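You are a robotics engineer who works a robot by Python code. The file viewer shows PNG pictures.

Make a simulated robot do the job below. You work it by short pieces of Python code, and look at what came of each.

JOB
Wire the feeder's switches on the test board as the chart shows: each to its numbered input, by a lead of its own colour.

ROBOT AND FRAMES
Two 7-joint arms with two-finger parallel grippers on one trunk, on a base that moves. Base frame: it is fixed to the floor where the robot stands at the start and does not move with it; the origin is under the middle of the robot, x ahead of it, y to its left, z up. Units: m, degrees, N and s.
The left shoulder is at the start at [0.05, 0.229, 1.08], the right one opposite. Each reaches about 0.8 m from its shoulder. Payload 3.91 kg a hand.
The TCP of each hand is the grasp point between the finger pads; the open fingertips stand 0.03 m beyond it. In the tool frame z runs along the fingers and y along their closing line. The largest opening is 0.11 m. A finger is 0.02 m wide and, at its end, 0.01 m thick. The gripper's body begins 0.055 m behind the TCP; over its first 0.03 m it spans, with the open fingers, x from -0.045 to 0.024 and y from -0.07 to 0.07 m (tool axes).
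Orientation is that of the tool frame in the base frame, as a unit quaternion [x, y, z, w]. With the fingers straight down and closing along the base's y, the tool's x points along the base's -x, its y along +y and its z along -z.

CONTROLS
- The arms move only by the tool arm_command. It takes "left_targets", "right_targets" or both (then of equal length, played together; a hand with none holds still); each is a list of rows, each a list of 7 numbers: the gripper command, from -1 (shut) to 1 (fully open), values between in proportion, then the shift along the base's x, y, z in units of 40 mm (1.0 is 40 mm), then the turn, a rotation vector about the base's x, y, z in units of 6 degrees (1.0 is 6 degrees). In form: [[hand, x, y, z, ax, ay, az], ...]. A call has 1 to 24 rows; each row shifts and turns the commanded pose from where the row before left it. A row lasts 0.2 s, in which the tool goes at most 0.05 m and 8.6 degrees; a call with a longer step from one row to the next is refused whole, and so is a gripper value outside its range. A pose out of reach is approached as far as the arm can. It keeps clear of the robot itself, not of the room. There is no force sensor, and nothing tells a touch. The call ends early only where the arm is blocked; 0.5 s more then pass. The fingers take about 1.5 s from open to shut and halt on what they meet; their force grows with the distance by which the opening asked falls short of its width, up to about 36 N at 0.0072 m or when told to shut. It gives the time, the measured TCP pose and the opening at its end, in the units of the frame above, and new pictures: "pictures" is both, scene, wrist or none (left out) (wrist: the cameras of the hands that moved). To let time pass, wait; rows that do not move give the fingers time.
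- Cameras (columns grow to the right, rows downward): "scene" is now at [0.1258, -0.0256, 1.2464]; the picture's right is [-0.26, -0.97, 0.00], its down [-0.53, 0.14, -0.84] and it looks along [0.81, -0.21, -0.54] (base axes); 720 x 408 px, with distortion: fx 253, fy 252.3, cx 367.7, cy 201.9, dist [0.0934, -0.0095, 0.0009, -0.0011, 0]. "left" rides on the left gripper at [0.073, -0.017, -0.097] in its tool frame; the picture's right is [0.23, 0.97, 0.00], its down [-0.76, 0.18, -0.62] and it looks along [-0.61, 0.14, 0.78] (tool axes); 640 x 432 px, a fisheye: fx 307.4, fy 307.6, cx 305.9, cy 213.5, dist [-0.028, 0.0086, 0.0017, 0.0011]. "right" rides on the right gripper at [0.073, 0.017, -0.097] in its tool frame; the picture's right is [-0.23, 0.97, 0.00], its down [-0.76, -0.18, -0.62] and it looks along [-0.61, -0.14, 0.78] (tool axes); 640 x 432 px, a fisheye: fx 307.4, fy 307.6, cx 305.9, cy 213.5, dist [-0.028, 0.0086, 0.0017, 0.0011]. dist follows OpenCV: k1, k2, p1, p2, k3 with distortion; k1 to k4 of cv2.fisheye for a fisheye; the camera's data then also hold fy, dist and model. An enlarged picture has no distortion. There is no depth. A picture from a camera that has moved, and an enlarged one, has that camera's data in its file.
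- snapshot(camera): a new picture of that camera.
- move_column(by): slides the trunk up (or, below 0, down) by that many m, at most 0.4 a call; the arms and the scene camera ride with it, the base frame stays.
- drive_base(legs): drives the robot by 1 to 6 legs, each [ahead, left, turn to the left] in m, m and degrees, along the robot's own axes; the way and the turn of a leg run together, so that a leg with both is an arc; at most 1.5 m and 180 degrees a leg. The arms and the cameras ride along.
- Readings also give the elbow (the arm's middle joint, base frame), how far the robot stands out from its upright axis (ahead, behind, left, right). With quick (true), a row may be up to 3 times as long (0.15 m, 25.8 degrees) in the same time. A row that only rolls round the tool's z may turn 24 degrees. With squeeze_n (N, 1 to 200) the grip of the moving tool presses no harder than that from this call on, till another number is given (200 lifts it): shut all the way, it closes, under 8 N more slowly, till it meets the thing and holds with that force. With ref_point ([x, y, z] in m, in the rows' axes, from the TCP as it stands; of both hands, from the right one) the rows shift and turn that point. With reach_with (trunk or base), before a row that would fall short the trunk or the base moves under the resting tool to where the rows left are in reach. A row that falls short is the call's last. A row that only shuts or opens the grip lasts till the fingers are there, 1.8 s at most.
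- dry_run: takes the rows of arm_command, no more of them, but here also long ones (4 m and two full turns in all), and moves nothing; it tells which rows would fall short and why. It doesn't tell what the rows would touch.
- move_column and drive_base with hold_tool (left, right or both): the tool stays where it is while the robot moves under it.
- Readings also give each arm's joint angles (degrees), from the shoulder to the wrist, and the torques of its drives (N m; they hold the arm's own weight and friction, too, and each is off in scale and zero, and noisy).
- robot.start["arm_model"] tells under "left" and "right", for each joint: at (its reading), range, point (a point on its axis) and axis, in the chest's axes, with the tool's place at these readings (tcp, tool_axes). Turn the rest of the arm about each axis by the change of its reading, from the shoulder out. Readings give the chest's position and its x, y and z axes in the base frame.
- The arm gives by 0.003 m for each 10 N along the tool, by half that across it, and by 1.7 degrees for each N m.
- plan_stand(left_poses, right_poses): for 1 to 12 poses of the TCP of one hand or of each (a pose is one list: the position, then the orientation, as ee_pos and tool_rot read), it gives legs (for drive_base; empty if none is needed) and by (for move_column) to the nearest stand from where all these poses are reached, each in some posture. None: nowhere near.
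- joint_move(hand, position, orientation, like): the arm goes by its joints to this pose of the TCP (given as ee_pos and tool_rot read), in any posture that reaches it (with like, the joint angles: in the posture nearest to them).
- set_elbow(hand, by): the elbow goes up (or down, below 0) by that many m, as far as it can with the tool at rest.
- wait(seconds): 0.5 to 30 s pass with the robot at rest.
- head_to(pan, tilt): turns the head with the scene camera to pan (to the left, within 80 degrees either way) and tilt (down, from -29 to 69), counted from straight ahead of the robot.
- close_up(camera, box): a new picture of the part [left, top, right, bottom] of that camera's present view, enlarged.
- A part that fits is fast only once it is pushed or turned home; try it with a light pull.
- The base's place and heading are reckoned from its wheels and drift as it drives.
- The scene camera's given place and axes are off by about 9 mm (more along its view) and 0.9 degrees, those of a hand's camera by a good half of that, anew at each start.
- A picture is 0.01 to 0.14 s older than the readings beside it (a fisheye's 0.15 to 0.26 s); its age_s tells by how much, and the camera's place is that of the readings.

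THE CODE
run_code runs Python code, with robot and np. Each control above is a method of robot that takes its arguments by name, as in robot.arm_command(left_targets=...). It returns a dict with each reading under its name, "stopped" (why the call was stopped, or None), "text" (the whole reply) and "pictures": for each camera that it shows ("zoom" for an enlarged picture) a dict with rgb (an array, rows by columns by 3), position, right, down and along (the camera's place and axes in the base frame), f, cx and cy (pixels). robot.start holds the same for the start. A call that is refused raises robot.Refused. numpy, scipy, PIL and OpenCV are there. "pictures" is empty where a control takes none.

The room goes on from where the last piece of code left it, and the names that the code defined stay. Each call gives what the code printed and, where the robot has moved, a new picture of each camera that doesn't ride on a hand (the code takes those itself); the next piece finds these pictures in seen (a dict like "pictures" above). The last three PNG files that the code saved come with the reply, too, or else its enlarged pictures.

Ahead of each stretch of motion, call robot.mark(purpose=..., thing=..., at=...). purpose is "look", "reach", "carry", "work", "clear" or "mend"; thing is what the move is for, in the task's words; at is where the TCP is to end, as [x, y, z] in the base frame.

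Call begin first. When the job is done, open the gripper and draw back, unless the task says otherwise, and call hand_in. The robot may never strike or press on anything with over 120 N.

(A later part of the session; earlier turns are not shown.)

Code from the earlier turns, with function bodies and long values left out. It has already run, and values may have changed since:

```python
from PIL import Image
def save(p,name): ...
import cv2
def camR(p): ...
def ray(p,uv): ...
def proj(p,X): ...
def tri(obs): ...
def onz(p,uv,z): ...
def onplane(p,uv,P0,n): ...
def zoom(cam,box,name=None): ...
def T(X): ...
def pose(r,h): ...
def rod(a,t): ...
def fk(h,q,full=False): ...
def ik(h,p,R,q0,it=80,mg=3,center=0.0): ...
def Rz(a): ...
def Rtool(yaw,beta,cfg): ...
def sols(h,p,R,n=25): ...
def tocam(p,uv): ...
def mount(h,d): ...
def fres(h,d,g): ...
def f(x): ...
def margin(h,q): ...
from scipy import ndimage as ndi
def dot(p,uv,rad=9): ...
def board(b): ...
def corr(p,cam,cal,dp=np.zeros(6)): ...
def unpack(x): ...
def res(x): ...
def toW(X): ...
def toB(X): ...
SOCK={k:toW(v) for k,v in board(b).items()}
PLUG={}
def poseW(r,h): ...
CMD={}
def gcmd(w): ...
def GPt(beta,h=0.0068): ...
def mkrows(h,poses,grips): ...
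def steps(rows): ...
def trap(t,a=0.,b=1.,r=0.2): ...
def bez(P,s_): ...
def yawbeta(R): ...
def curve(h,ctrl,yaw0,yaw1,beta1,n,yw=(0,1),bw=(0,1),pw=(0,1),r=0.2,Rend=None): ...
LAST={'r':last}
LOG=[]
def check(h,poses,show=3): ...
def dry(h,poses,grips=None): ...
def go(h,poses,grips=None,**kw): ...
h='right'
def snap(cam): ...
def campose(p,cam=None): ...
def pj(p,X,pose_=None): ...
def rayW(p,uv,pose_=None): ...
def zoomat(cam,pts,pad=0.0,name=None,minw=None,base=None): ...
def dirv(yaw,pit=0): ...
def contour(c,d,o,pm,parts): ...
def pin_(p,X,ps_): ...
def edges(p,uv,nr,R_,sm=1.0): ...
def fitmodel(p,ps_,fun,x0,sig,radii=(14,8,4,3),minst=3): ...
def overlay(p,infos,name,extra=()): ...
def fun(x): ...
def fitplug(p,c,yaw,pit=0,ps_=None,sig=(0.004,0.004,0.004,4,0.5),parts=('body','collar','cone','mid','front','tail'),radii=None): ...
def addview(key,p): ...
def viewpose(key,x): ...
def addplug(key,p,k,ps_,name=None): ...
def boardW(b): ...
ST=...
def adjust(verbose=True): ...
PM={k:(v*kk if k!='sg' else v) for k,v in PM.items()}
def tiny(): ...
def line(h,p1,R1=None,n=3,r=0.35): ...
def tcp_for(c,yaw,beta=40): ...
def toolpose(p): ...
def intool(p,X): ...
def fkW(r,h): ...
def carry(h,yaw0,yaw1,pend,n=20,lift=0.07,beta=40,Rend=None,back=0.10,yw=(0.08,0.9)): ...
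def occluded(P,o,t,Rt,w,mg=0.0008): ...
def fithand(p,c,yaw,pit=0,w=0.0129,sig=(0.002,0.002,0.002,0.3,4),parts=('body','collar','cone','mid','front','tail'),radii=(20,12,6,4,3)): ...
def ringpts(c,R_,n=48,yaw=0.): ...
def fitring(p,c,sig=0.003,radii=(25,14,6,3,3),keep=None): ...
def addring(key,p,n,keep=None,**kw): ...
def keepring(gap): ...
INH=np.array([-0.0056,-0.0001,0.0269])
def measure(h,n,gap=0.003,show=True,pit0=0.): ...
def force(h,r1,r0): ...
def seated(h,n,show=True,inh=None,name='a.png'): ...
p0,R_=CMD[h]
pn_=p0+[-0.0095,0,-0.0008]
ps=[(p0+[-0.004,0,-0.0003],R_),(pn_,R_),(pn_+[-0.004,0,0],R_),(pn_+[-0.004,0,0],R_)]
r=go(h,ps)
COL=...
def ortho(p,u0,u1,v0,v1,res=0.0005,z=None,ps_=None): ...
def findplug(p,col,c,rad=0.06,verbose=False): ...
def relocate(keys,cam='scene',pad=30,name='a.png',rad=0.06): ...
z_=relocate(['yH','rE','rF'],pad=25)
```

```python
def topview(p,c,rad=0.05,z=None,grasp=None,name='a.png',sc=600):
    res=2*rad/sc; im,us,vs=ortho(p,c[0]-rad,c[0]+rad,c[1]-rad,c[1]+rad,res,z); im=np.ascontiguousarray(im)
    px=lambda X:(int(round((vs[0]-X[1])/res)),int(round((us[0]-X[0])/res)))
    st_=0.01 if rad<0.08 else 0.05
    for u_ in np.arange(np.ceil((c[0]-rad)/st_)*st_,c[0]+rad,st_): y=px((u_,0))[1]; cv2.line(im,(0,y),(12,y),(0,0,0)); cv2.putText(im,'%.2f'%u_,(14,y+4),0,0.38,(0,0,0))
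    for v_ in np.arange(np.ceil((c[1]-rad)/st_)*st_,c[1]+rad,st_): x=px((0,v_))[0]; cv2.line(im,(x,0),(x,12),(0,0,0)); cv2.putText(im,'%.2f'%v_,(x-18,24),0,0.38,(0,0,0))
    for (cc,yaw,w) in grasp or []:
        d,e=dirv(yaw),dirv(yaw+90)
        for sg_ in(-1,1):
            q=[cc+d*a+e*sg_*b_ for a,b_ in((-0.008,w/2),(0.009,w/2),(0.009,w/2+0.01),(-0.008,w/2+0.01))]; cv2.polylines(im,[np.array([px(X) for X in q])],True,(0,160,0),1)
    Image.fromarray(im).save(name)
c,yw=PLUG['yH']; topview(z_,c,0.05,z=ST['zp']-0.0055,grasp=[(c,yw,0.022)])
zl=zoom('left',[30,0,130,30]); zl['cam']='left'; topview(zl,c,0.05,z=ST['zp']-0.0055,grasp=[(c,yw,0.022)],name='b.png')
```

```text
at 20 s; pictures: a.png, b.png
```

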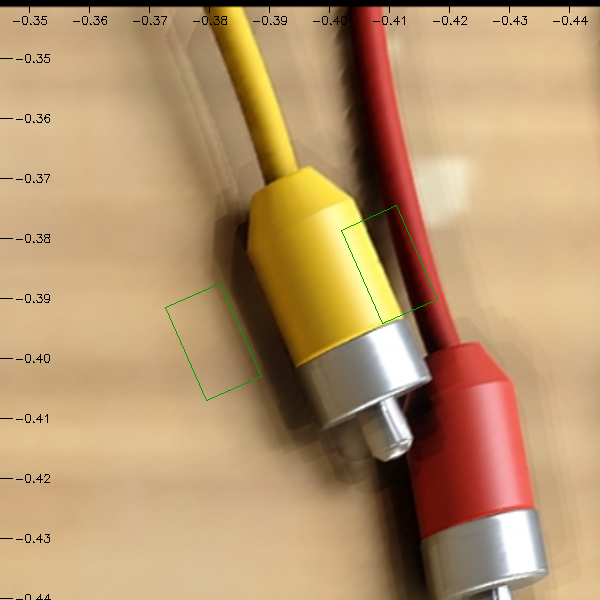

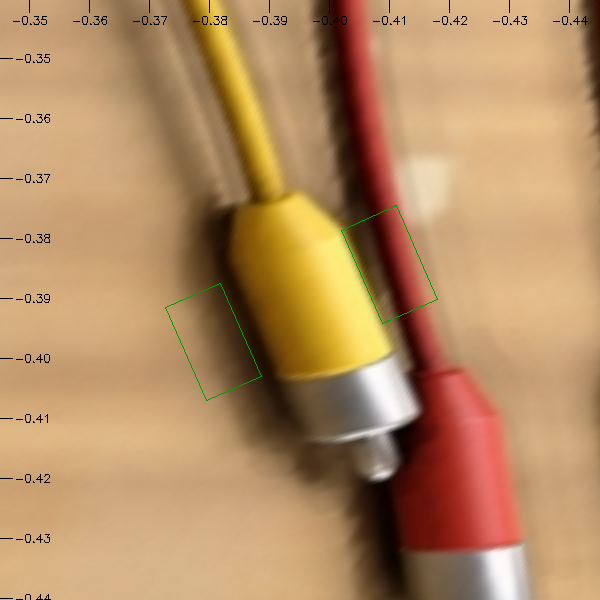

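```python
def release(h,thing,w=0.027,up=0.035,back=0.025):
    p0,R_=CMD[h]; pe=p0+[-back,0,up]
    robot.mark(purpose='clear',thing=thing,at=list(toB(pe)))
    ps=[(p0+[0.002,0,0],R_),(p0+[0.002,0,0],R_)]+[(p0+[0.002,0,0]+(pe-p0)*t,R_) for t in(0.25,0.65,1.0)]
    return go(h,ps,[gcmd(w)]*5)
GPT=np.array([-0.0055,0,0.0269])
def tcp_for(c,yaw,beta=40): R=Rtool(yaw,beta,2); return np.array(c)-R@GPT,R
def reachpath(h,yaw0,c,yaw1,hover=0.03,n=22,ztop=0.93,yw=(0.0,0.88),side=0):
    pg,Rg=tcp_for(c,yaw1); p0=CMD[h][0]; pre=pg+[0,0,hover]
    return curve(h,[np.r_[p0[0]-0.08,p0[1]+side,max(ztop,p0[2]+0.02)],np.r_[pre[0],pre[1]+side,ztop+0.02],pre],yaw0,yaw1,40,n,yw=yw,r=0.15)
r=release(h,'yellow plug seated in MESH GATE')
ps=reachpath(h,0,c+dirv(yw-90)*0.0033,yw,hover=0.022,n=21); check(h,ps,4); dry(h,ps)
zs=zoom('scene',[470,100,560,160],'a.png')
```

```text
t 21.0 stop None cmd [-0.0635 -0.4009  0.908 ] err mm [-2.3  0.5  0.3] deg [-0.2  -0.03  0.02] w 0.0265 q [  98   52 -119   75 -102   33   35] elb [-0.46 -0.47  1.16] cz 1.1387
3 [-0.11  -0.4    0.918] [ 79.  63. -88.  72. -70.  47. -37.] elb [-0.5  -0.5   1.11] 
7 [-0.189 -0.397  0.925] [ 75.  60. -78.  60. -56.  84. -90.] elb [-0.5 -0.5  1.1] 
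11 [-0.268 -0.393  0.924] [  82.   57.  -91.   62.  -60.  108. -128.] elb [-0.48 -0.49  1.11] 
15 [-0.344 -0.389  0.904] [  90.   59. -107.   87.  -74.  111. -158.] elb [-0.49 -0.49  1.13] 
19 [-0.38  -0.387  0.854] [  87.   60. -112.   98.  -85.  105. -165.] elb [-0.49 -0.5   1.12] 
20 [-0.38  -0.387  0.851] [  86.   60. -111.   98.  -85.  105. -165.] elb [-0.49 -0.5   1.12] 
steps (np.float64(0.0197), np.float64(12.53)) 21
every row is in reach
at 21 s; pictures: scene, a.png
```

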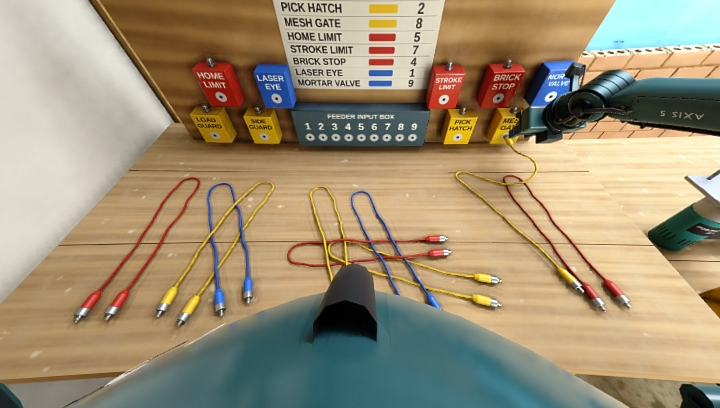

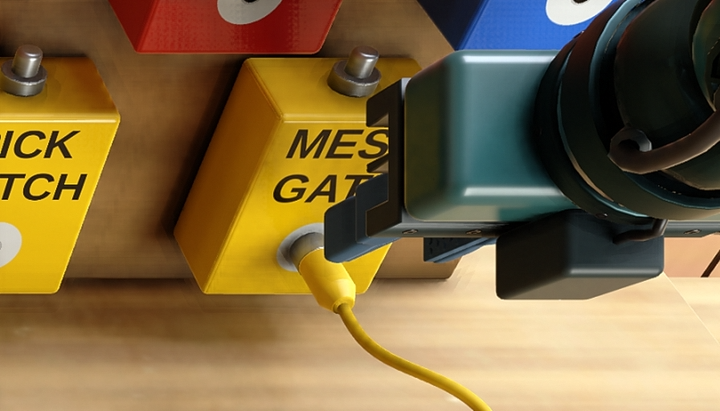

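```python
robot.mark(purpose='reach',thing='other plug of the MESH GATE lead',at=list(toB(tcp_for(c,yw)[0])))
r=go(h,ps+[ps[-1]],[gcmd(0.0265)]*(len(ps)+1))
def lookplug(h,k,name='a.png',pad=75):
    c,yw=PLUG[k]; z_=zoomat(h,[c+0.006*dirv(yw)],pad); t,Rt=toolpose(z_); o=findplug(z_,k[0],c,0.04)
    x,I=o[0] if o else (np.r_[c,yw,0],None)
    x,I=fithand(z_,x[:3],x[3],0,w=LAST['r'][h+'_gripper_width'],sig=(0.003,0.003,0.003,5,1),radii=(14,8,5,3,3))
    rel=x[:3]-t; print(k,x[:3],x[3:].round(1),'inl',round(I['inl'],2),round(I['med'],2),'in cmd frame',CMD[h][0]+rel,'was',c); overlay(z_,[I],name)
    return CMD[h][0]+rel,x[3],z_
cc,yy,z_=lookplug(h,'yH')
```

```text
t 25.5 stop None cmd [-0.3797 -0.3869  0.8512] err mm [-2.1  1.6  0. ] deg [ 0.09 -0.09  0.1 ] w 0.0265 q [  83   60 -107   98  -86  106 -164] elb [-0.49 -0.5   1.11] cz 1.1385
yH [-0.3908 -0.3939  0.8024] [202.4  -0. ] inl 0.97 0.11 in cmd frame [-0.3901 -0.3956  0.8023] was [-0.3904 -0.3952  0.805 ]
at 26 s; pictures: scene, a.png
```

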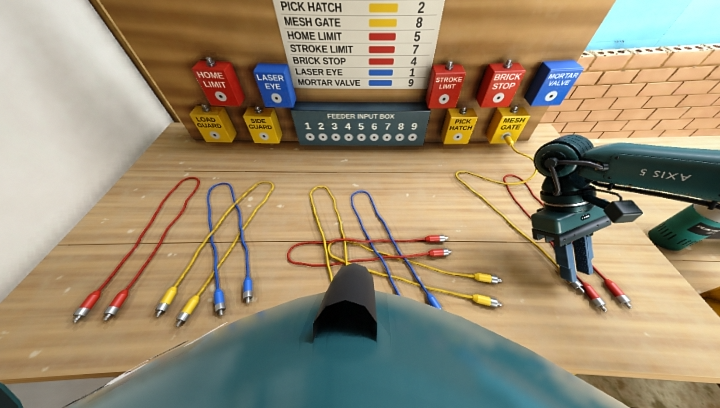

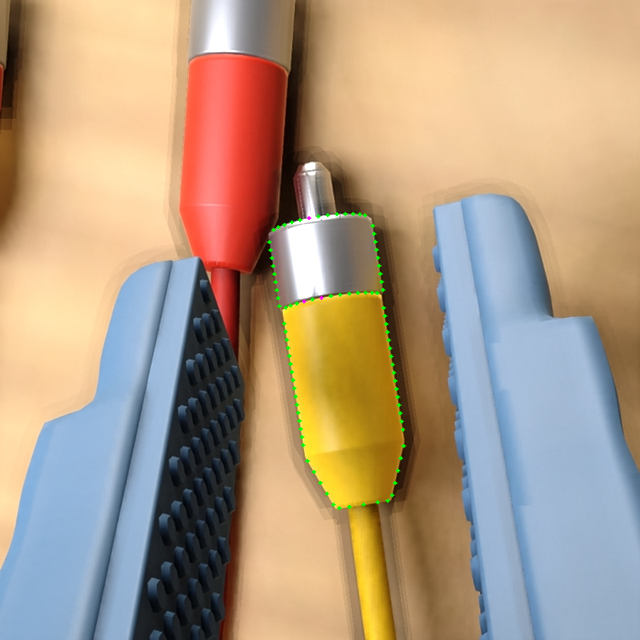

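```python
pg,Rg=tcp_for(cc+[0,0,0.0003],yy); e=dirv(yy-90)
ps=[(pg+e*a/1000+[0,0,z/1000],Rg) for a,z in((4.3,15),(4.8,10.8),(10,10.2),(16,9.8),(19.5,7),(20,2.5),(20,0),(20,0))]
r=go(h,ps); print(force(h,r,LOG[-2][3]))
PLUG['yH']=(cc+e*0.014,yy)
cc,yy,z_=lookplug(h,'yH'); print((intool(z_,toolpose(z_)[0]+cc-CMD[h][0])*1000).round(1))
```

```text
t 27.2 stop None cmd [-0.3856 -0.3722  0.8268] err mm [-1.   1.1  1.6] deg [ 0.   -0.25 -0.04] w 0.0265 q [  80   58 -107   98  -86  104 -161] elb [-0.49 -0.49  1.1 ] cz 1.1387
(array([-0.7,  0.7, -5.1]), array([ 0.51,  0.59, -0.2 , -0.12,  0.04, -0.04, -0.03]))
yH [-0.3959 -0.3802  0.8052] [197.   0.] inl 0.97 0.21 in cmd frame [-0.3962 -0.3827  0.8026] was [-0.3955 -0.3827  0.8023]
[-4.9 -5.7 27.4]
at 27 s; pictures: scene, a.png
```

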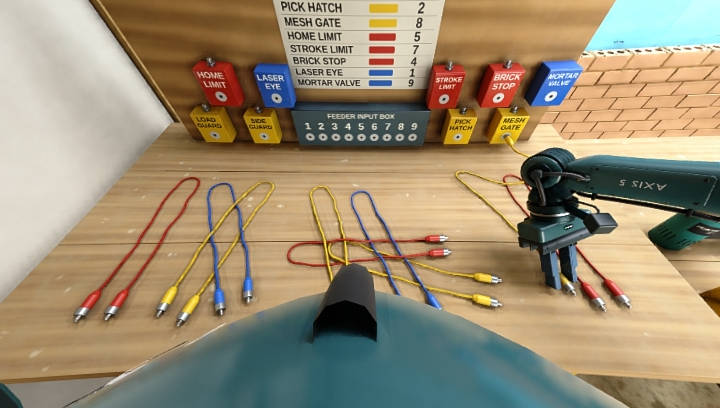

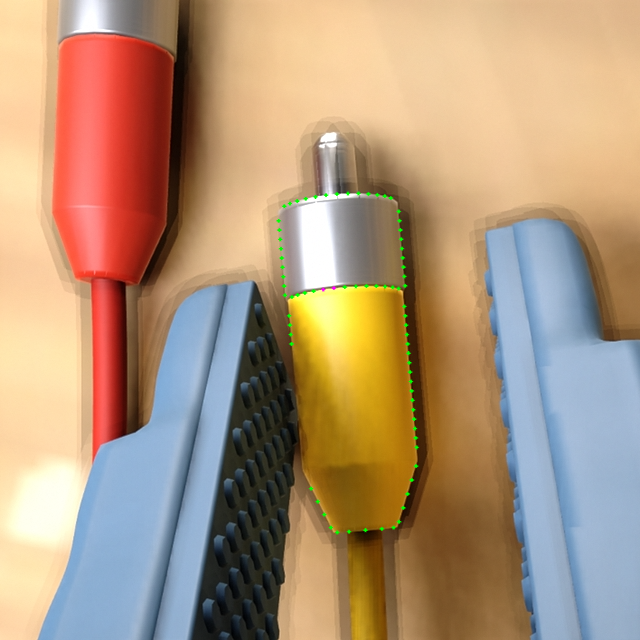

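```python
def settle(r,nmove,t0):
    if r['clock']-t0-0.2*nmove<0.62: LAST['r']=robot.wait(seconds=0.5)
def goS(h,ps,grips=None,**kw):
    t0=LAST['r']['clock']; n=len(ps)
    if n<=21:
        ps=ps+[ps[-1]]*3; grips=None if grips is None else list(grips)+[grips[-1]]*3
    r=go(h,ps,grips,**kw)
    if n>21: LAST['r']=robot.wait(seconds=0.5)
    return r
p1=CMD[h][0]+[0,0,0.0009]-e*0.003
r=go(h,[(p1,CMD[h][1]),(p1,CMD[h][1])],[gcmd(0.021),-1])
OFF={'right':np.array([0.0004,-0.0005,0.001]),'left':np.zeros(3)}
def prepose(h,n,gap=0.006,inh=None):
    R=Rtool(np.degrees(ST['b'][2]),40,2); return SOCK[n]-[PM['sg']+gap,0,0]-R@(GPT if inh is None else inh)+OFF[h],R
def carry(h,n_,yaw0,yaw1,n=21,lift=0.07,back=0.09,yw=(0.07,0.86),via=None,gap=0.006):
    p0=CMD[h][0]; pe,Re=prepose(h,n_,gap)
    ctrl=[p0+[0,0,lift*1.3]]+(via or [(p0+pe)/2*[1,1,0]+[-0.03,0,max(p0[2]+lift+0.015,pe[2])]])+[pe+[-back,0,0],pe]
    return curve(h,ctrl,yaw0,yaw1+np.degrees(ST['b'][2]),40,n,yw=yw,r=0.18)
ps=carry(h,'8',yy,0); check(h,ps,3); dry(h,ps)
if 0.0115<r['right_gripper_width']<0.014:
    robot.mark(purpose='carry',thing='yellow plug to input 8',at=list(toB(ps[-1][0]+[0.016,0,0])))
    r=goS(h,ps); rfree=r; m=measure(h,'8',0.006)
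```

```text
t 27.9 stop None cmd [-0.3845 -0.3749  0.8277] err mm [-0.4  2.6  1.6] deg [-0.04  0.13 -0.08] w 0.0131 q [  80   58 -107   97  -86  104 -162] elb [-0.49 -0.49  1.1 ] cz 1.1385
2 [-0.377 -0.368  0.858] [  84.   59. -107.   96.  -80.  105. -157.] elb [-0.49 -0.5   1.12] 
5 [-0.328 -0.318  0.891] [  84.   58. -100.   85.  -60.   99. -127.] elb [-0.48 -0.49  1.12] 
8 [-0.272 -0.261  0.897] [ 79.  60. -91.  88. -54.  77. -92.] elb [-0.49 -0.5   1.1 ] 
11 [-0.213 -0.205  0.893] [ 76.  59. -89.  99. -73.  47. -42.] elb [-0.49 -0.49  1.1 ] 
14 [-0.152 -0.152  0.884] [  75.   46.  -90.  101. -126.   47.   39.] elb [-0.44 -0.45  1.08] 
17 [-0.084 -0.114  0.874] [  78.   25.  -94.   81. -138.   62.   71.] elb [-0.38 -0.35  1.08] 
20 [-0.052 -0.108  0.873] [  82.   20.  -99.   71. -132.   56.   69.] elb [-0.37 -0.33  1.09] 
steps (np.float64(0.0271), np.float64(13.87)) 21
every row is in reach
t 32.9 stop None cmd [-0.0523 -0.1083  0.8729] err mm [-1.1  1.5  0.1] deg [0.19 0.21 0.14] w 0.013 q [  80   20  -97   71 -133   57   68] elb [-0.37 -0.33  1.09] cz 1.1391
plug in tool [-5.6 -0.4 28.5] yaw,pit [0.2 0.7] inl 0.92 | ring [-0.0019 -0.107   0.8479] 0.98 0.19 in tool [22.47  0.18 51.86] | hole-tip mm [ 5.51 -0.67 -0.37]
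at 33 s; pictures: scene, a.png, b.png
```

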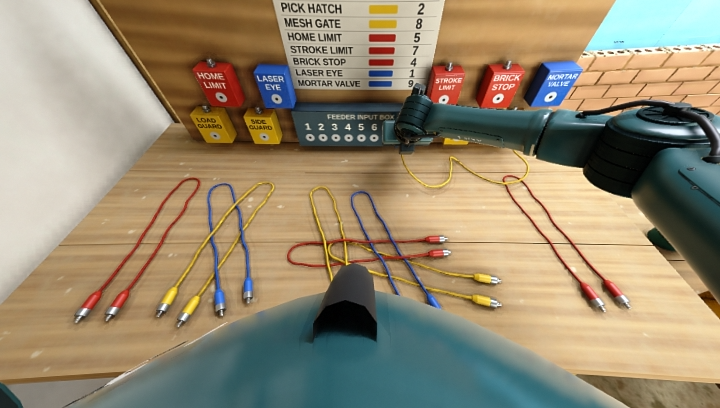

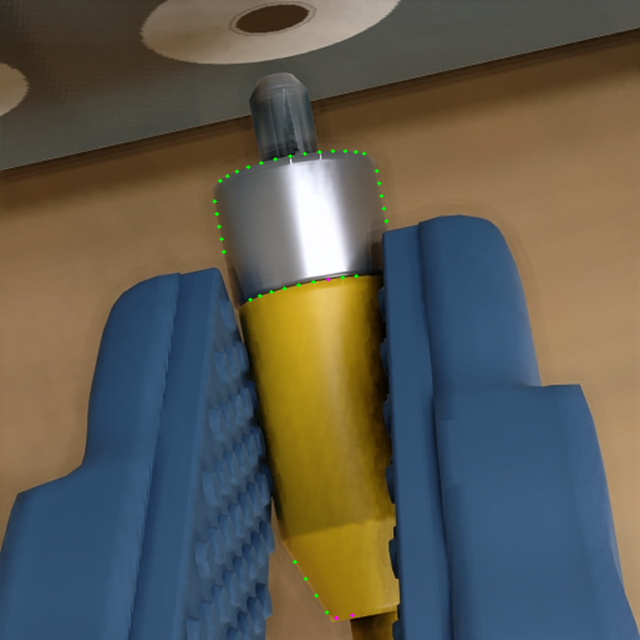

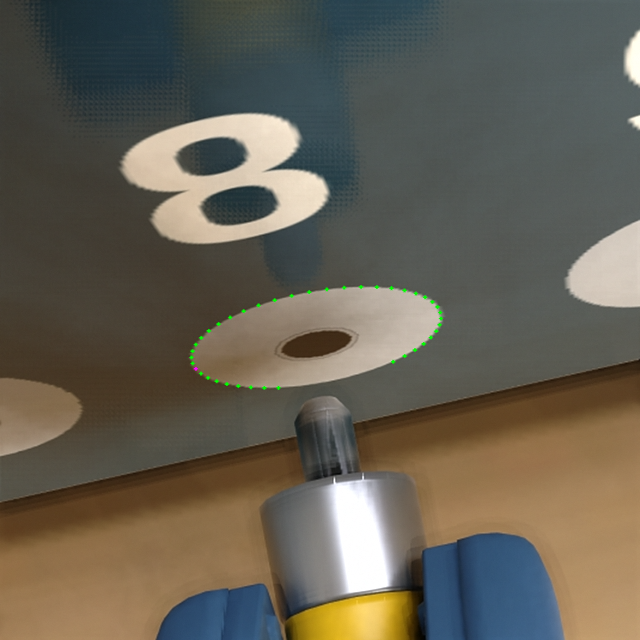

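```python
def press(h,n,m,label,over=0.011,pull=0.004,zfix=None):
    p0,R_=CMD[h]; d=m['d'].copy()
    if zfix is None:
        t,Rt=toolpose(m['zp']); zprior=(t+Rt@GPT)[2]-0.0002; ztip=0.5*(m['tip'][2]+0.0004)+0.5*zprior; d[2]=m['xr'][2]-ztip
    else: d[2]=zfix
    print('correction mm',(d*1000).round(2)); off=np.array([0,d[1],d[2]]); seat=d[0]+PM['s1']
    us=[max(d[0]-0.003,0.0005),d[0]+0.001,d[0]+0.006,seat+0.002,seat+0.007,seat+over,seat+over,seat+over]
    ps=[(p0+off+[u_,0,0.08*max(0,u_-d[0]-0.005)],R_) for u_ in us]
    robot.mark(purpose='work',thing='press the %s home'%label,at=list(toB(p0+off+[seat,0,0])))
    r0=LAST['r']; r=go(h,ps); F=force(h,r,r0)[0]; print('force',F)
    a=seated(h,n,inh=m['inh'],name='a.png')
    if a['d'][0]>0.0007 or r['stopped']: print('NOT HOME'); return a,None,p0+off+[seat,0,0]
    pn_=p0+off+[seat-0.0005,0,0]
    ps=[(pn_+[0.006,0,0.0005],R_),(pn_,R_)]+[(pn_-[pull,0,0],R_)]*4
    robot.mark(purpose='work',thing='light pull on the %s'%label,at=list(toB(ps[-1][0])))
    r=go(h,ps); print('force',force(h,r,r0)[0]); b_=seated(h,n,inh=a['inh'],name='b.png'); print('HOLDS' if b_['d'][0]<0.0007 else 'FREED')
    return a,b_,pn_
a,b_,pn_=press(h,'8',m,'yellow plug in input 8')
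```

```text
correction mm [ 5.51 -0.67 -0.91]
t 34.8 stop None cmd [-0.0261 -0.109   0.8733] err mm [-11.3   1.5   0.7] deg [-0.09  1.37 -0.13] w 0.013 q [  80   17  -96   64 -129   55   62] elb [-0.36 -0.31  1.08] cz 1.1407
force [20.4  1.7  2.1]
plug in tool [-5.5 -0.3 28.2] yaw,pit [-0.1 -0.7] inl 0.88 | ring [-0.0027 -0.1082  0.8467] 1.0 0.1 in tool [11.14 -0.26 41.52] | ring-face mm [-0.04 -0.09  0.17]
t 36.1 stop None cmd [-0.0416 -0.109   0.872 ] err mm [2.2 1.5 0.9] deg [ 0.2  -0.31  0.09] w 0.013 q [  80   18  -96   67 -133   55   65] elb [-0.37 -0.32  1.08] cz 1.1399
force [-5.8 -1.5 -0.2]
plug in tool [-5.4 -0.3 27.9] yaw,pit [0.3 0.2] inl 0.84 | ring [-0.0032 -0.1069  0.8477] 1.0 0.1 in tool [11.74 -0.27 41.57] | ring-face mm [ 0.55 -0.11  0.64]
HOLDS
at 36 s; pictures: scene, a.png, b.png
```

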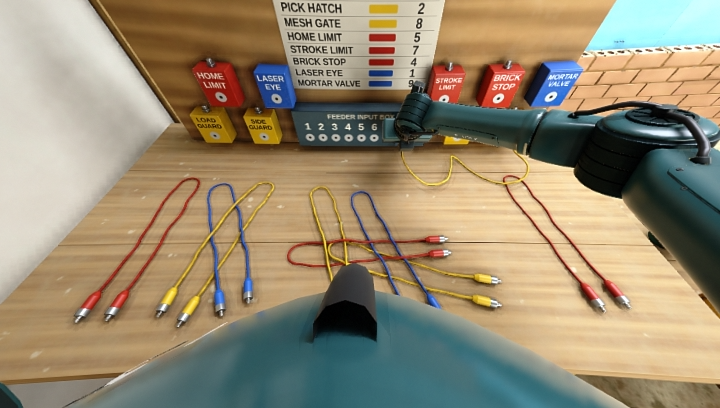

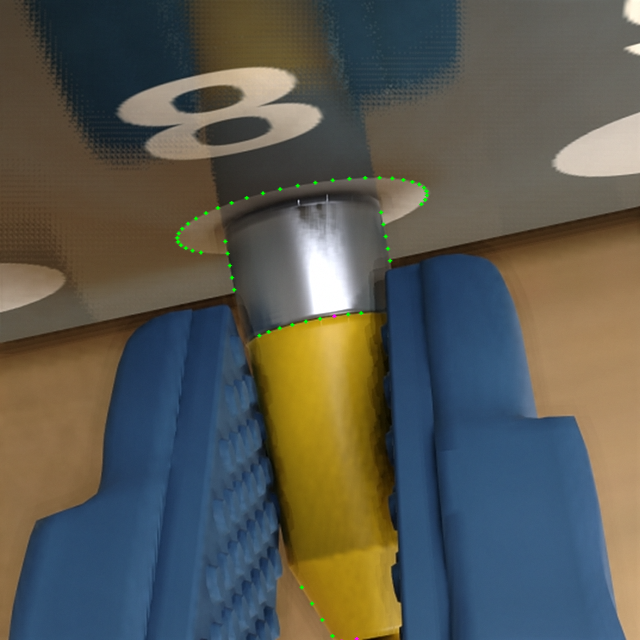

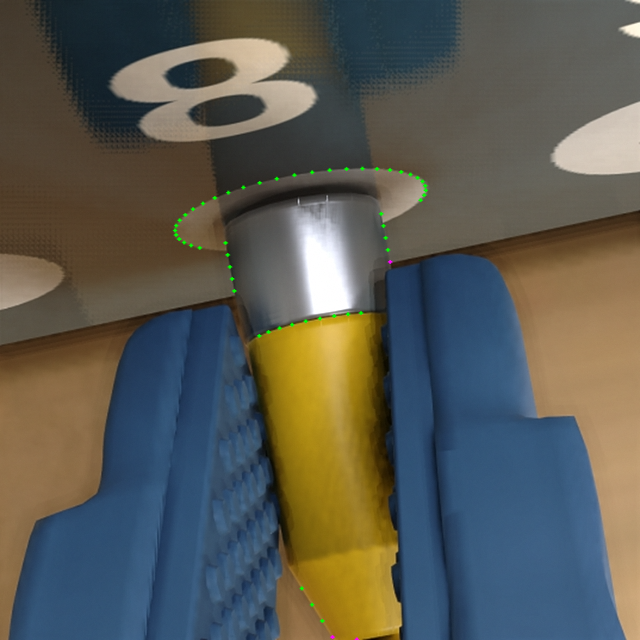

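```python
p0,R_=CMD[h]
r=go(h,[(p0-[0.002,0,0],R_)]*4); print(force(h,r,rfree),r['right_joint torques'],rfree['right_joint torques'])
b2_=seated(h,'8',inh=b_['inh'])
```

```text
t 37.0 stop None cmd [-0.0436 -0.109   0.872 ] err mm [ 2.2  1.2 -1.5] deg [ 0.2  -0.31  0.09] w 0.013 q [  80   19  -96   68 -133   55   66] elb [-0.37 -0.32  1.08] cz 1.1399
(array([-6.3, -1.3,  0.7]), array([ 0.05, -0.17, -0.28,  0.22, -0.06,  0.01, -0.01])) [16.08, 0.75, 4.89, 1.08, 0.19, 0.52, -0.01] [17.55, 0.5, 5.35, 0.36, -0.5, -0.13, -0.01]
plug in tool [-5.4 -0.3 27.9] yaw,pit [0.3 0.2] inl 0.84 | ring [-0.0031 -0.1065  0.8476] 1.0 0.11 in tool [13.58 -0.29 43.16] | ring-face mm [ 3.   -0.08  0.6 ]
at 37 s; pictures: scene, a.png
```

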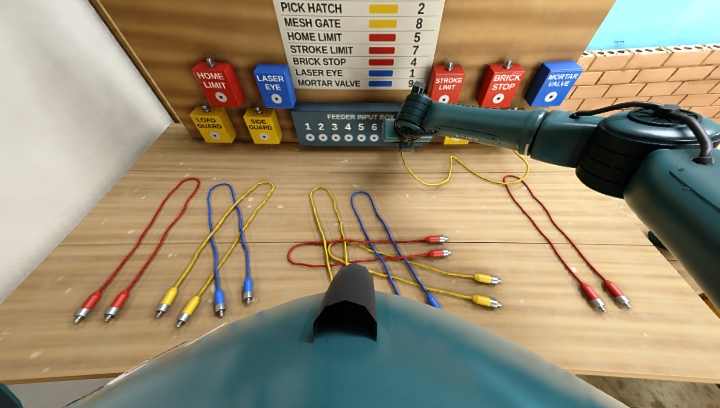

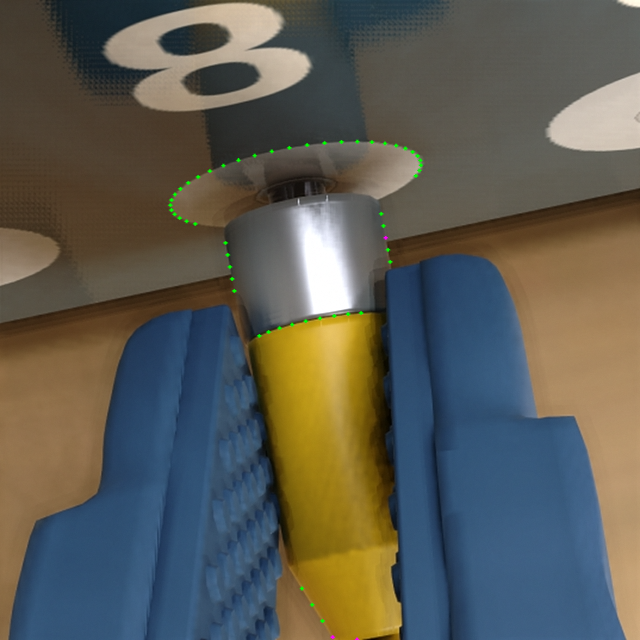

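```python
robot.mark(purpose='mend',thing='yellow plug pulled loose in input 8: draw it clear',at=list(toB(CMD[h][0]-[0.0095,0,0])))
p0,R_=CMD[h]
r=goS(h,[(p0-[u_,0,0],R_) for u_ in(0.004,0.008,0.010)]); print(force(h,r,rfree)[0])
m=measure(h,'8',0.006,show=False); rfree=r
a,b_,pn_=press(h,'8',m,'yellow plug in input 8',over=0.016,pull=0.0025)
```

```text
t 38.3 stop None cmd [-0.0536 -0.109   0.872 ] err mm [-2.1  0.9  0.2] deg [-0.01  0.01 -0.2 ] w 0.013 q [  80   20  -96   72 -134   57   68] elb [-0.37 -0.33  1.08] cz 1.1405
[ 0.6  0.5 -0.4]
plug in tool [-5.5 -0.3 28.2] yaw,pit [-0.1  0.8] inl 0.89 | ring [-0.0025 -0.1071  0.8478] 1.0 0.11 in tool [23.87 -1.04 51.93] | hole-tip mm [6.75 0.64 0.26]
correction mm [ 6.75  0.64 -0.12]
t 40.0 stop None cmd [-0.0212 -0.1083  0.8735] err mm [-16.    1.7  -0.4] deg [-0.29  1.8  -0.18] w 0.013 q [  81   16  -97   63 -128   55   62] elb [-0.36 -0.3   1.09] cz 1.1393
force [26.5  2.6  1.2]
plug in tool [-5.5 -0.3 28.1] yaw,pit [-0.4 -0.9] inl 0.88 | ring [-0.0025 -0.1066  0.8481] 1.0 0.11 in tool [11.34 -0.11 41.02] | ring-face mm [-0.11 -0.18  0.63]
t 41.3 stop None cmd [-0.0402 -0.1083  0.8719] err mm [ 2.1  0.6 -0.1] deg [ 0.05 -0.35  0.15] w 0.013 q [  80   18  -97   66 -132   54   66] elb [-0.37 -0.31  1.09] cz 1.1381
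force [-3.3 -0.7 -0.7]
plug in tool [-5.5 -0.3 27.9] yaw,pit [-0.   0.3] inl 0.88 | ring [-0.0017 -0.1068  0.847 ] 1.0 0.15 in tool [11.46 -0.16 41.18] | ring-face mm [ 0.22 -0.16  0.72]
HOLDS
at 41 s; pictures: scene, a.png, b.png
```

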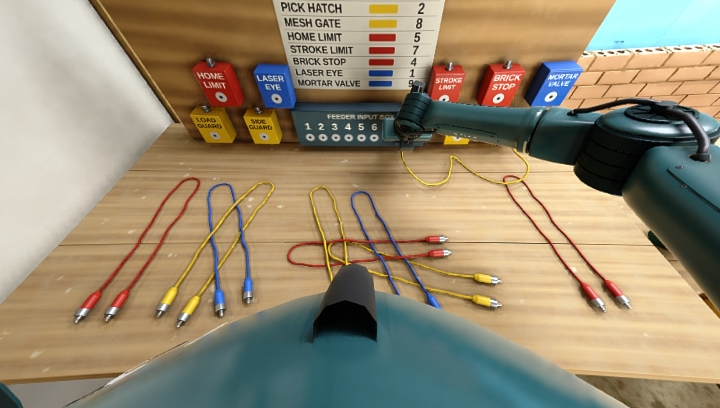

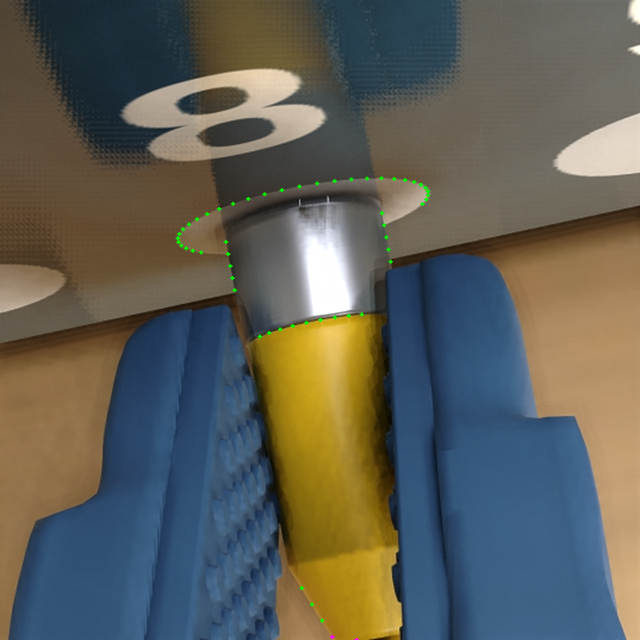

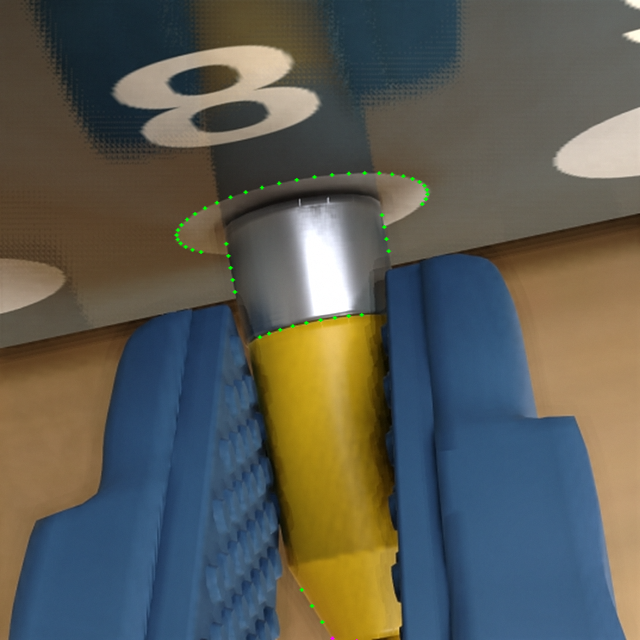

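```python
p0,R_=CMD[h]
r=go(h,[(p0-[0.002,0,0],R_)]+[(p0-[0.0035,0,0],R_)]*4); print(force(h,r,rfree),r['right_joint torques'],rfree['right_joint torques'])
b2_=seated(h,'8',inh=b_['inh'])
```

```text
t 42.4 stop None cmd [-0.0437 -0.1083  0.8719] err mm [ 3.1  1.5 -0.7] deg [ 0.02 -0.5  -0.01] w 0.013 q [  80   18  -97   67 -132   55   66] elb [-0.37 -0.32  1.09] cz 1.1381
(array([-6.6, -0.7, -0.5]), array([-0.29, -0.48,  0.05,  0.08, -0.08,  0.05,  0.01])) [15.05, -0.09, 4.57, 1.61, 0.34, 0.35, -0.03] [16.99, -0.17, 5.63, 0.4, -0.57, -0.2, -0.02]
plug in tool [-5.4 -0.2 27.6] yaw,pit [0.1 0.3] inl 0.92 | ring [-0.0014 -0.107   0.8485] 1.0 0.14 in tool [13.38 -0.13 42.5 ] | ring-face mm [ 2.64 -0.16  0.74]
at 42 s; pictures: scene, a.png
```

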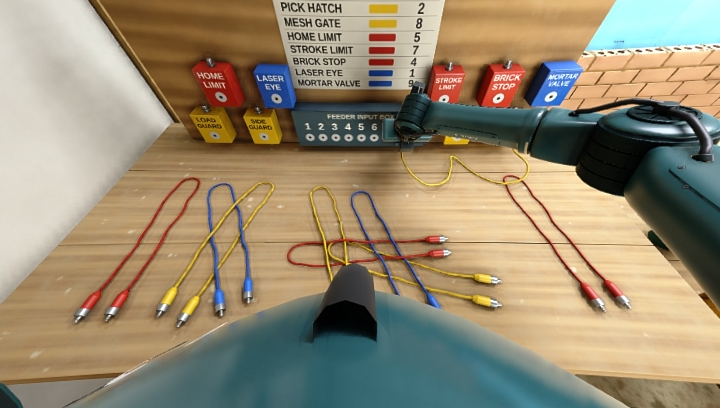

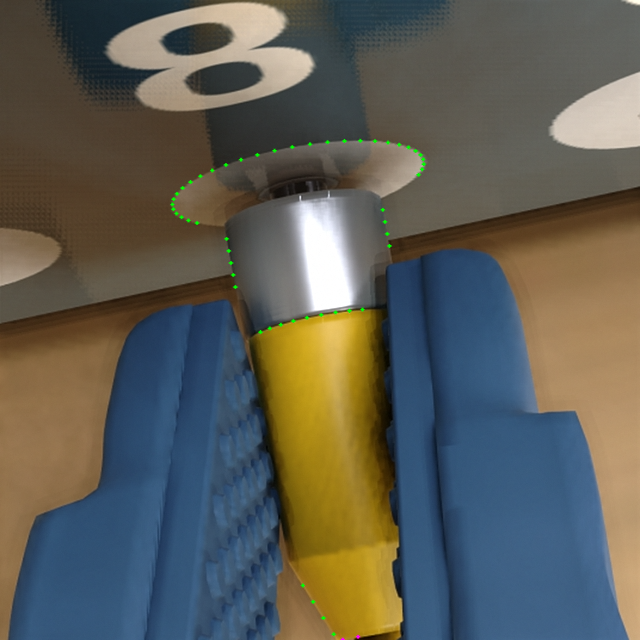

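```python
robot.mark(purpose='mend',thing='yellow plug pulled loose in input 8: draw it clear',at=list(toB(CMD[h][0]-[0.0095,0,0])))
p0,R_=CMD[h]
r=goS(h,[(p0-[u_,0,0],R_) for u_ in(0.004,0.008,0.0095)])
m=measure(h,'8',0.006,show=False)
a,b_,pn_=press(h,'8',m,'yellow plug in input 8',over=0.011,pull=0.002)
zs=zoom('scene',[270,170,520,320],'a.png'); zs['cam']='scene'; lb=snap('left'); zl=zoom('left',[140,0,380,80],'c.png'); zl['cam']='left'
```

```text
t 43.7 stop None cmd [-0.0532 -0.1083  0.8719] err mm [-0.5  1.1  0.6] deg [-0.05  0.   -0.1 ] w 0.013 q [  80   20  -98   71 -133   56   68] elb [-0.37 -0.33  1.08] cz 1.1397
plug in tool [-5.3 -0.2 27.5] yaw,pit [-0.1  0.8] inl 0.84 | ring [-0.002  -0.1072  0.8475] 0.98 0.15 in tool [23.74 -0.49 51.5 ] | hole-tip mm [ 6.66  0.26 -0.12]
correction mm [ 6.66  0.26 -0.19]
t 45.4 stop None cmd [-0.0259 -0.1081  0.873 ] err mm [-10.9  -0.3  -0.6] deg [-0.13  1.36 -0.02] w 0.013 q [  80   17  -97   63 -129   55   62] elb [-0.37 -0.31  1.09] cz 1.1396
force [19.5  1.1  0.5]
plug in tool [-5.3 -0.2 27.5] yaw,pit [-0.1 -0.8] inl 0.96 | ring [-0.003  -0.108   0.8475] 1.0 0.1 in tool [11.26 -0.12 41.08] | ring-face mm [ 0.07 -0.12  0.12]
t 46.7 stop None cmd [-0.0394 -0.1081  0.8717] err mm [ 0.5  1.9 -0. ] deg [ 0.07 -0.23  0.04] w 0.013 q [  80   18  -97   66 -132   55   65] elb [-0.37 -0.31  1.08] cz 1.1396
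force [-3.  -0.6 -1.2]
plug in tool [-5.5 -0.2 27.7] yaw,pit [0.1 0.3] inl 0.92 | ring [-0.0033 -0.1068  0.8472] 1.0 0.1 in tool [11.5  -0.13 41.03] | ring-face mm [ 0.22 -0.15  0.65]
HOLDS
at 47 s; pictures: scene, b.png, a.png, c.png
```

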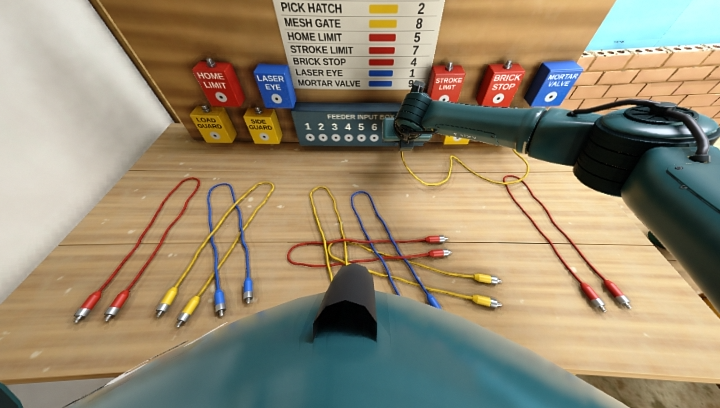

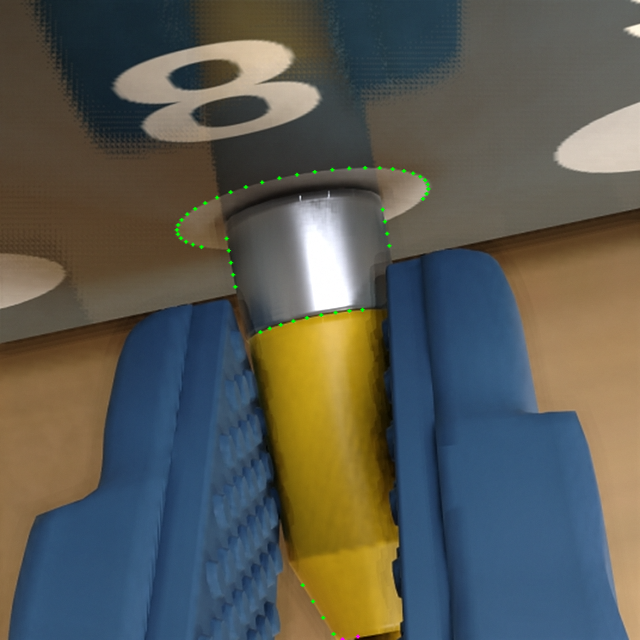

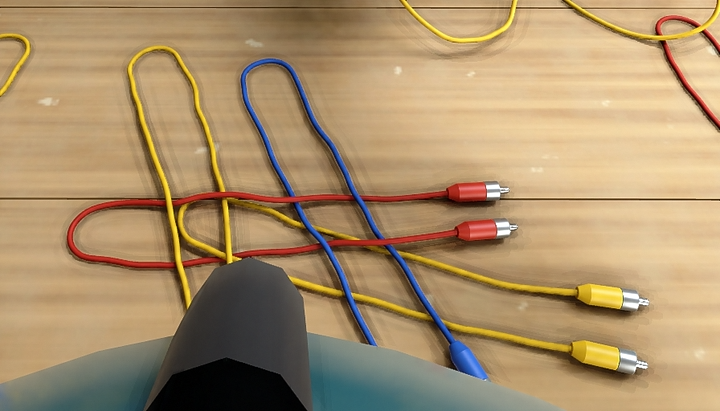

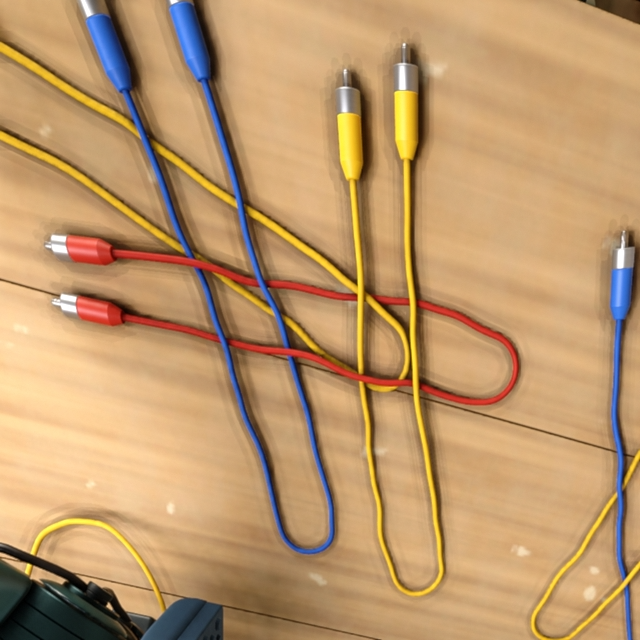

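```python
def release(h,thing,w=0.026,up=0.035,back=0.022):
    p0,R_=CMD[h]; p1=p0+[0.003,0,0]; pe=p1+[-back,0,up]
    robot.mark(purpose='clear',thing=thing,at=list(toB(pe)))
    ps=[(p1,R_),(p1,R_),(p1,R_)]+[(p1+(pe-p1)*t,R_) for t in(0.25,0.65,1.0)]
    return go(h,ps,[-1]+[gcmd(w)]*5)
ZC={'right':0.8039,'left':0.8045}; XO={'right':np.array([0.0005,-0.0015,0]),'left':np.zeros(3)}
def reachfull(h,yaw0,c,yaw1,n=21,ztop=0.93,yw=(0.0,0.8),via=None,dz=0.0,bw=(0,1)):
    pg,Rg=tcp_for(np.r_[c[:2],ZC[h]+dz]+XO[h],yaw1); p0=CMD[h][0]
    ctrl=(via or [np.r_[p0[0]-0.08,p0[1],max(ztop,p0[2]+0.02)]])+[np.r_[pg[:2],ztop+0.03],np.r_[pg[:2],ztop-0.02],pg]
    return curve(h,ctrl,yaw0,yaw1,40,n,yw=yw,r=0.2,bw=bw)
def grip(h,k,cc,yy,fixz=True):
    p0,R_=CMD[h]; rel=(cc-p0)@R_-GPT; dW=R_@rel; y0,_=yawbeta(R_); d_=dirv(y0)
    mv=d_*np.clip(dW@d_,-0.004,0.004)*(abs(dW@d_)>0.001)+dirv(y0+90)*(dW@dirv(y0+90))*0.7
    F=force(h,LAST['r'],GRAVREF(h))[0] if False else None
    if dW[2]<-0.0008: mv[2]=dW[2]+0.0003
    print('offset mm',(dW*1000).round(1),'yaw diff',round((yy-y0+180)%360-180,1),'move',(mv*1000).round(1))
    r=go(h,[(p0+mv,R_),(p0+mv,R_)],[gcmd(0.021),-1]); return r
r=release(h,'yellow plug seated in input 8')
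k='bD'; c,yw=PLUG[k]; yw=207.5
ps=reachfull(h,0,c,yw); check(h,ps,3); dry(h,ps)
robot.mark(purpose='reach',thing='first plug of the blue lead for MORTAR VALVE',at=list(toB(ps[-1][0])))
r=goS(h,ps,[gcmd(0.03)]*len(ps)); print(r[h+'_joint torques'])
cc,yy,z_=lookplug(h,k); print((((cc-CMD[h][0])@CMD[h][1])*1000).round(1))
```

```text
t 48.6 stop None cmd [-0.0584 -0.1081  0.9067] err mm [-0.2  2.4 -0.3] deg [ 0.1   0.3  -0.02] w 0.0262 q [  83   22  -96   75 -131   60   67] elb [-0.37 -0.34  1.1 ] cz 1.1396
2 [-0.086 -0.109  0.913] [  84.   32.  -96.   83. -116.   45.   35.] elb [-0.39 -0.39  1.11] 
5 [-0.16  -0.113  0.924] [ 79.  42. -86.  88. -79.  50. -31.] elb [-0.42 -0.43  1.09] 
8 [-0.239 -0.118  0.931] [ 76.  41. -81.  86. -63.  76. -73.] elb [-0.42 -0.43  1.08] 
11 [-0.318 -0.124  0.93 ] [  81.   36.  -88.   89.  -58.   94. -101.] elb [-0.4 -0.4  1.1] 
14 [-0.395 -0.13   0.914] [  88.   29. -102.  101.  -61.  100. -124.] elb [-0.38 -0.37  1.13] 
17 [-0.435 -0.133  0.856] [  85.   25. -110.  106.  -69.   94. -128.] elb [-0.38 -0.35  1.11] 
20 [-0.436 -0.133  0.828] [  81.   25. -110.  104.  -73.   93. -129.] elb [-0.38 -0.35  1.09] 
steps (np.float64(0.0264), np.float64(14.04)) 21
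every row is in reach
t 53.5 stop None cmd [-0.4362 -0.1332  0.828 ] err mm [-2.1  0.3  1.4] deg [ 0.05 -0.11 -0.19] w 0.0299 q [  79   25 -108  104  -74   95 -128] elb [-0.38 -0.35  1.09] cz 1.1411
[12.13, -0.03, 4.28, 0.66, 0.02, 0.07, -0.04]
bD [-0.4495 -0.1378  0.8067] [206.9  -1.7] inl 0.96 0.21 in cmd frame [-0.4473 -0.1381  0.8049] was [-0.4483 -0.1377  0.805 ]
[-5.6  0.8 25.5]
at 54 s; pictures: scene, a.png
```

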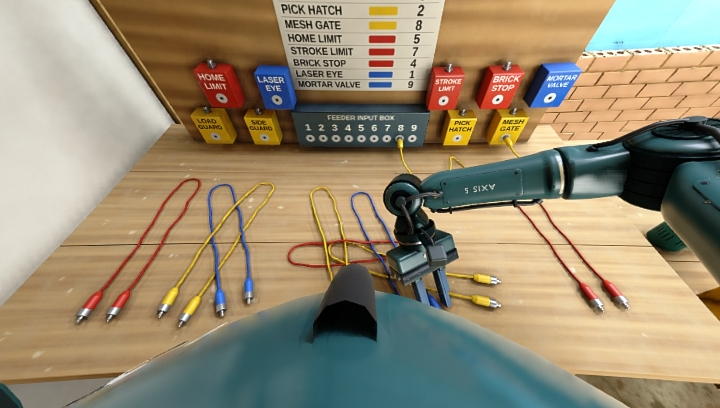

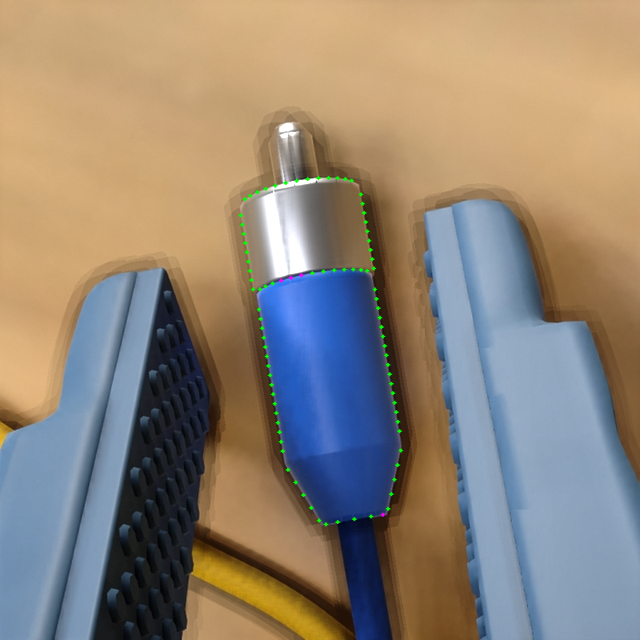

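```python
t,Rt=toolpose(z_); x,I=fithand(z_,t+cc-CMD[h][0],yy,0,w=0.03,sig=(0.003,0.003,0.003,5,8),radii=(8,5,4,3,3)); print(x,I['inl'],I['med'],intool(z_,x[:3]))
r=grip(h,k,cc,yy)
p0=CMD[h][0]; w1=np.array([-0.335,-0.265,0.925])
ps=curve(h,[p0+[0.01,0,0.09],p0+[0.04,-0.07,0.12],w1],207,150,40,10,yw=(0.25,1.0),r=0.25); check(h,ps,3)
if 0.0115<r['right_gripper_width']<0.0145:
    robot.mark(purpose='carry',thing='blue plug out of the tangle to input 9',at=list(toB(prepose(h,'9',-0.0097)[0])))
    r=go(h,ps)
zs=zoom('scene',[270,130,520,320],'a.png'); zs['cam']='scene'; zl=zoom('left',[60,0,330,140],'c.png'); zl['cam']='left'
```

```text
[ -0.4495  -0.1378   0.8068 206.9721  -2.042 ] 0.967032967032967 0.18535181298464393 [-0.0057  0.0007  0.0255]
offset mm [0.5 1.1 1. ] yaw diff -0.6 move [ 0.6  0.9 -0. ]
t 54.2 stop None cmd [-0.4356 -0.1323  0.828 ] err mm [-1.2  1.5  1.7] deg [ 0.05 -0.11 -0.19] w 0.0132 q [  79   25 -108  104  -74   95 -128] elb [-0.38 -0.35  1.08] cz 1.141
2 [-0.426 -0.142  0.879] [  87.   28. -108.  107.  -67.   97. -128.] elb [-0.38 -0.37  1.12] 
5 [-0.387 -0.201  0.93 ] [  92.   44. -105.  104.  -58.   98. -122.] elb [-0.43 -0.44  1.14] 
8 [-0.339 -0.261  0.926] [  89.   55. -101.   94.  -56.   97. -117.] elb [-0.47 -0.48  1.13] 
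9 [-0.335 -0.265  0.925] [  88.   57. -100.   93.  -55.   95. -115.] elb [-0.48 -0.49  1.13] 
t 56.7 stop None cmd [-0.335 -0.265  0.925] err mm [-0.7  0.5 -0.2] deg [ 0.17 -0.43 -0.21] w 0.0132 q [  88   57 -101   94  -55   94 -115] elb [-0.48 -0.49  1.13] cz 1.141
at 57 s; pictures: scene, a.png, c.png
```

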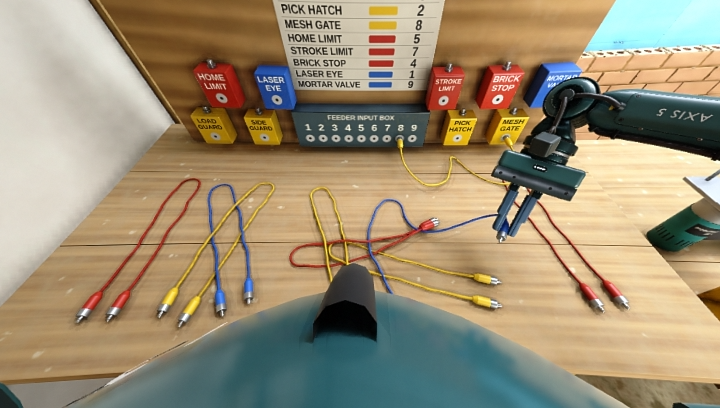

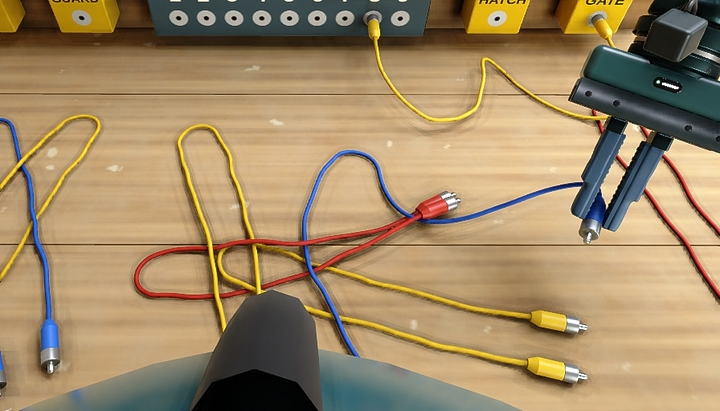

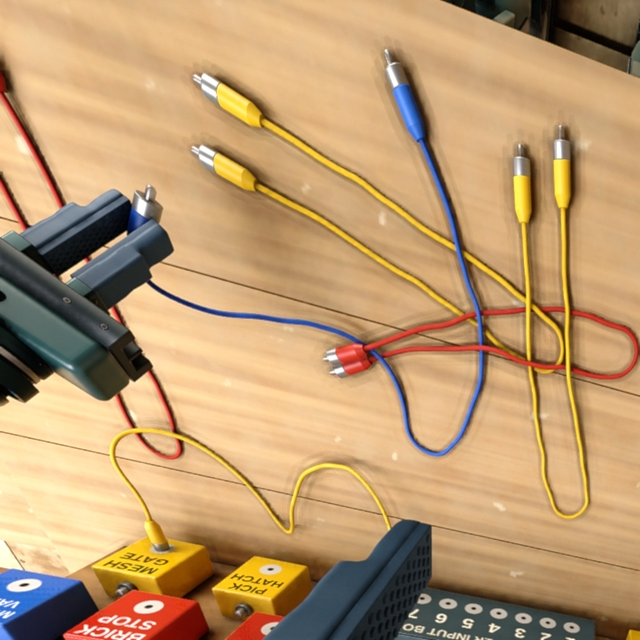

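```python
zs=zoom('scene',[365,190,465,250],'a.png'); zs['cam']='scene'
zl=zoomat('left',[[-0.27,-0.11,0.81]],40,'b.png')
zr=zoomat('right',[[-0.27,-0.11,0.81]],70,'c.png')
```

```text
at 57 s; pictures: a.png, b.png, c.png
```

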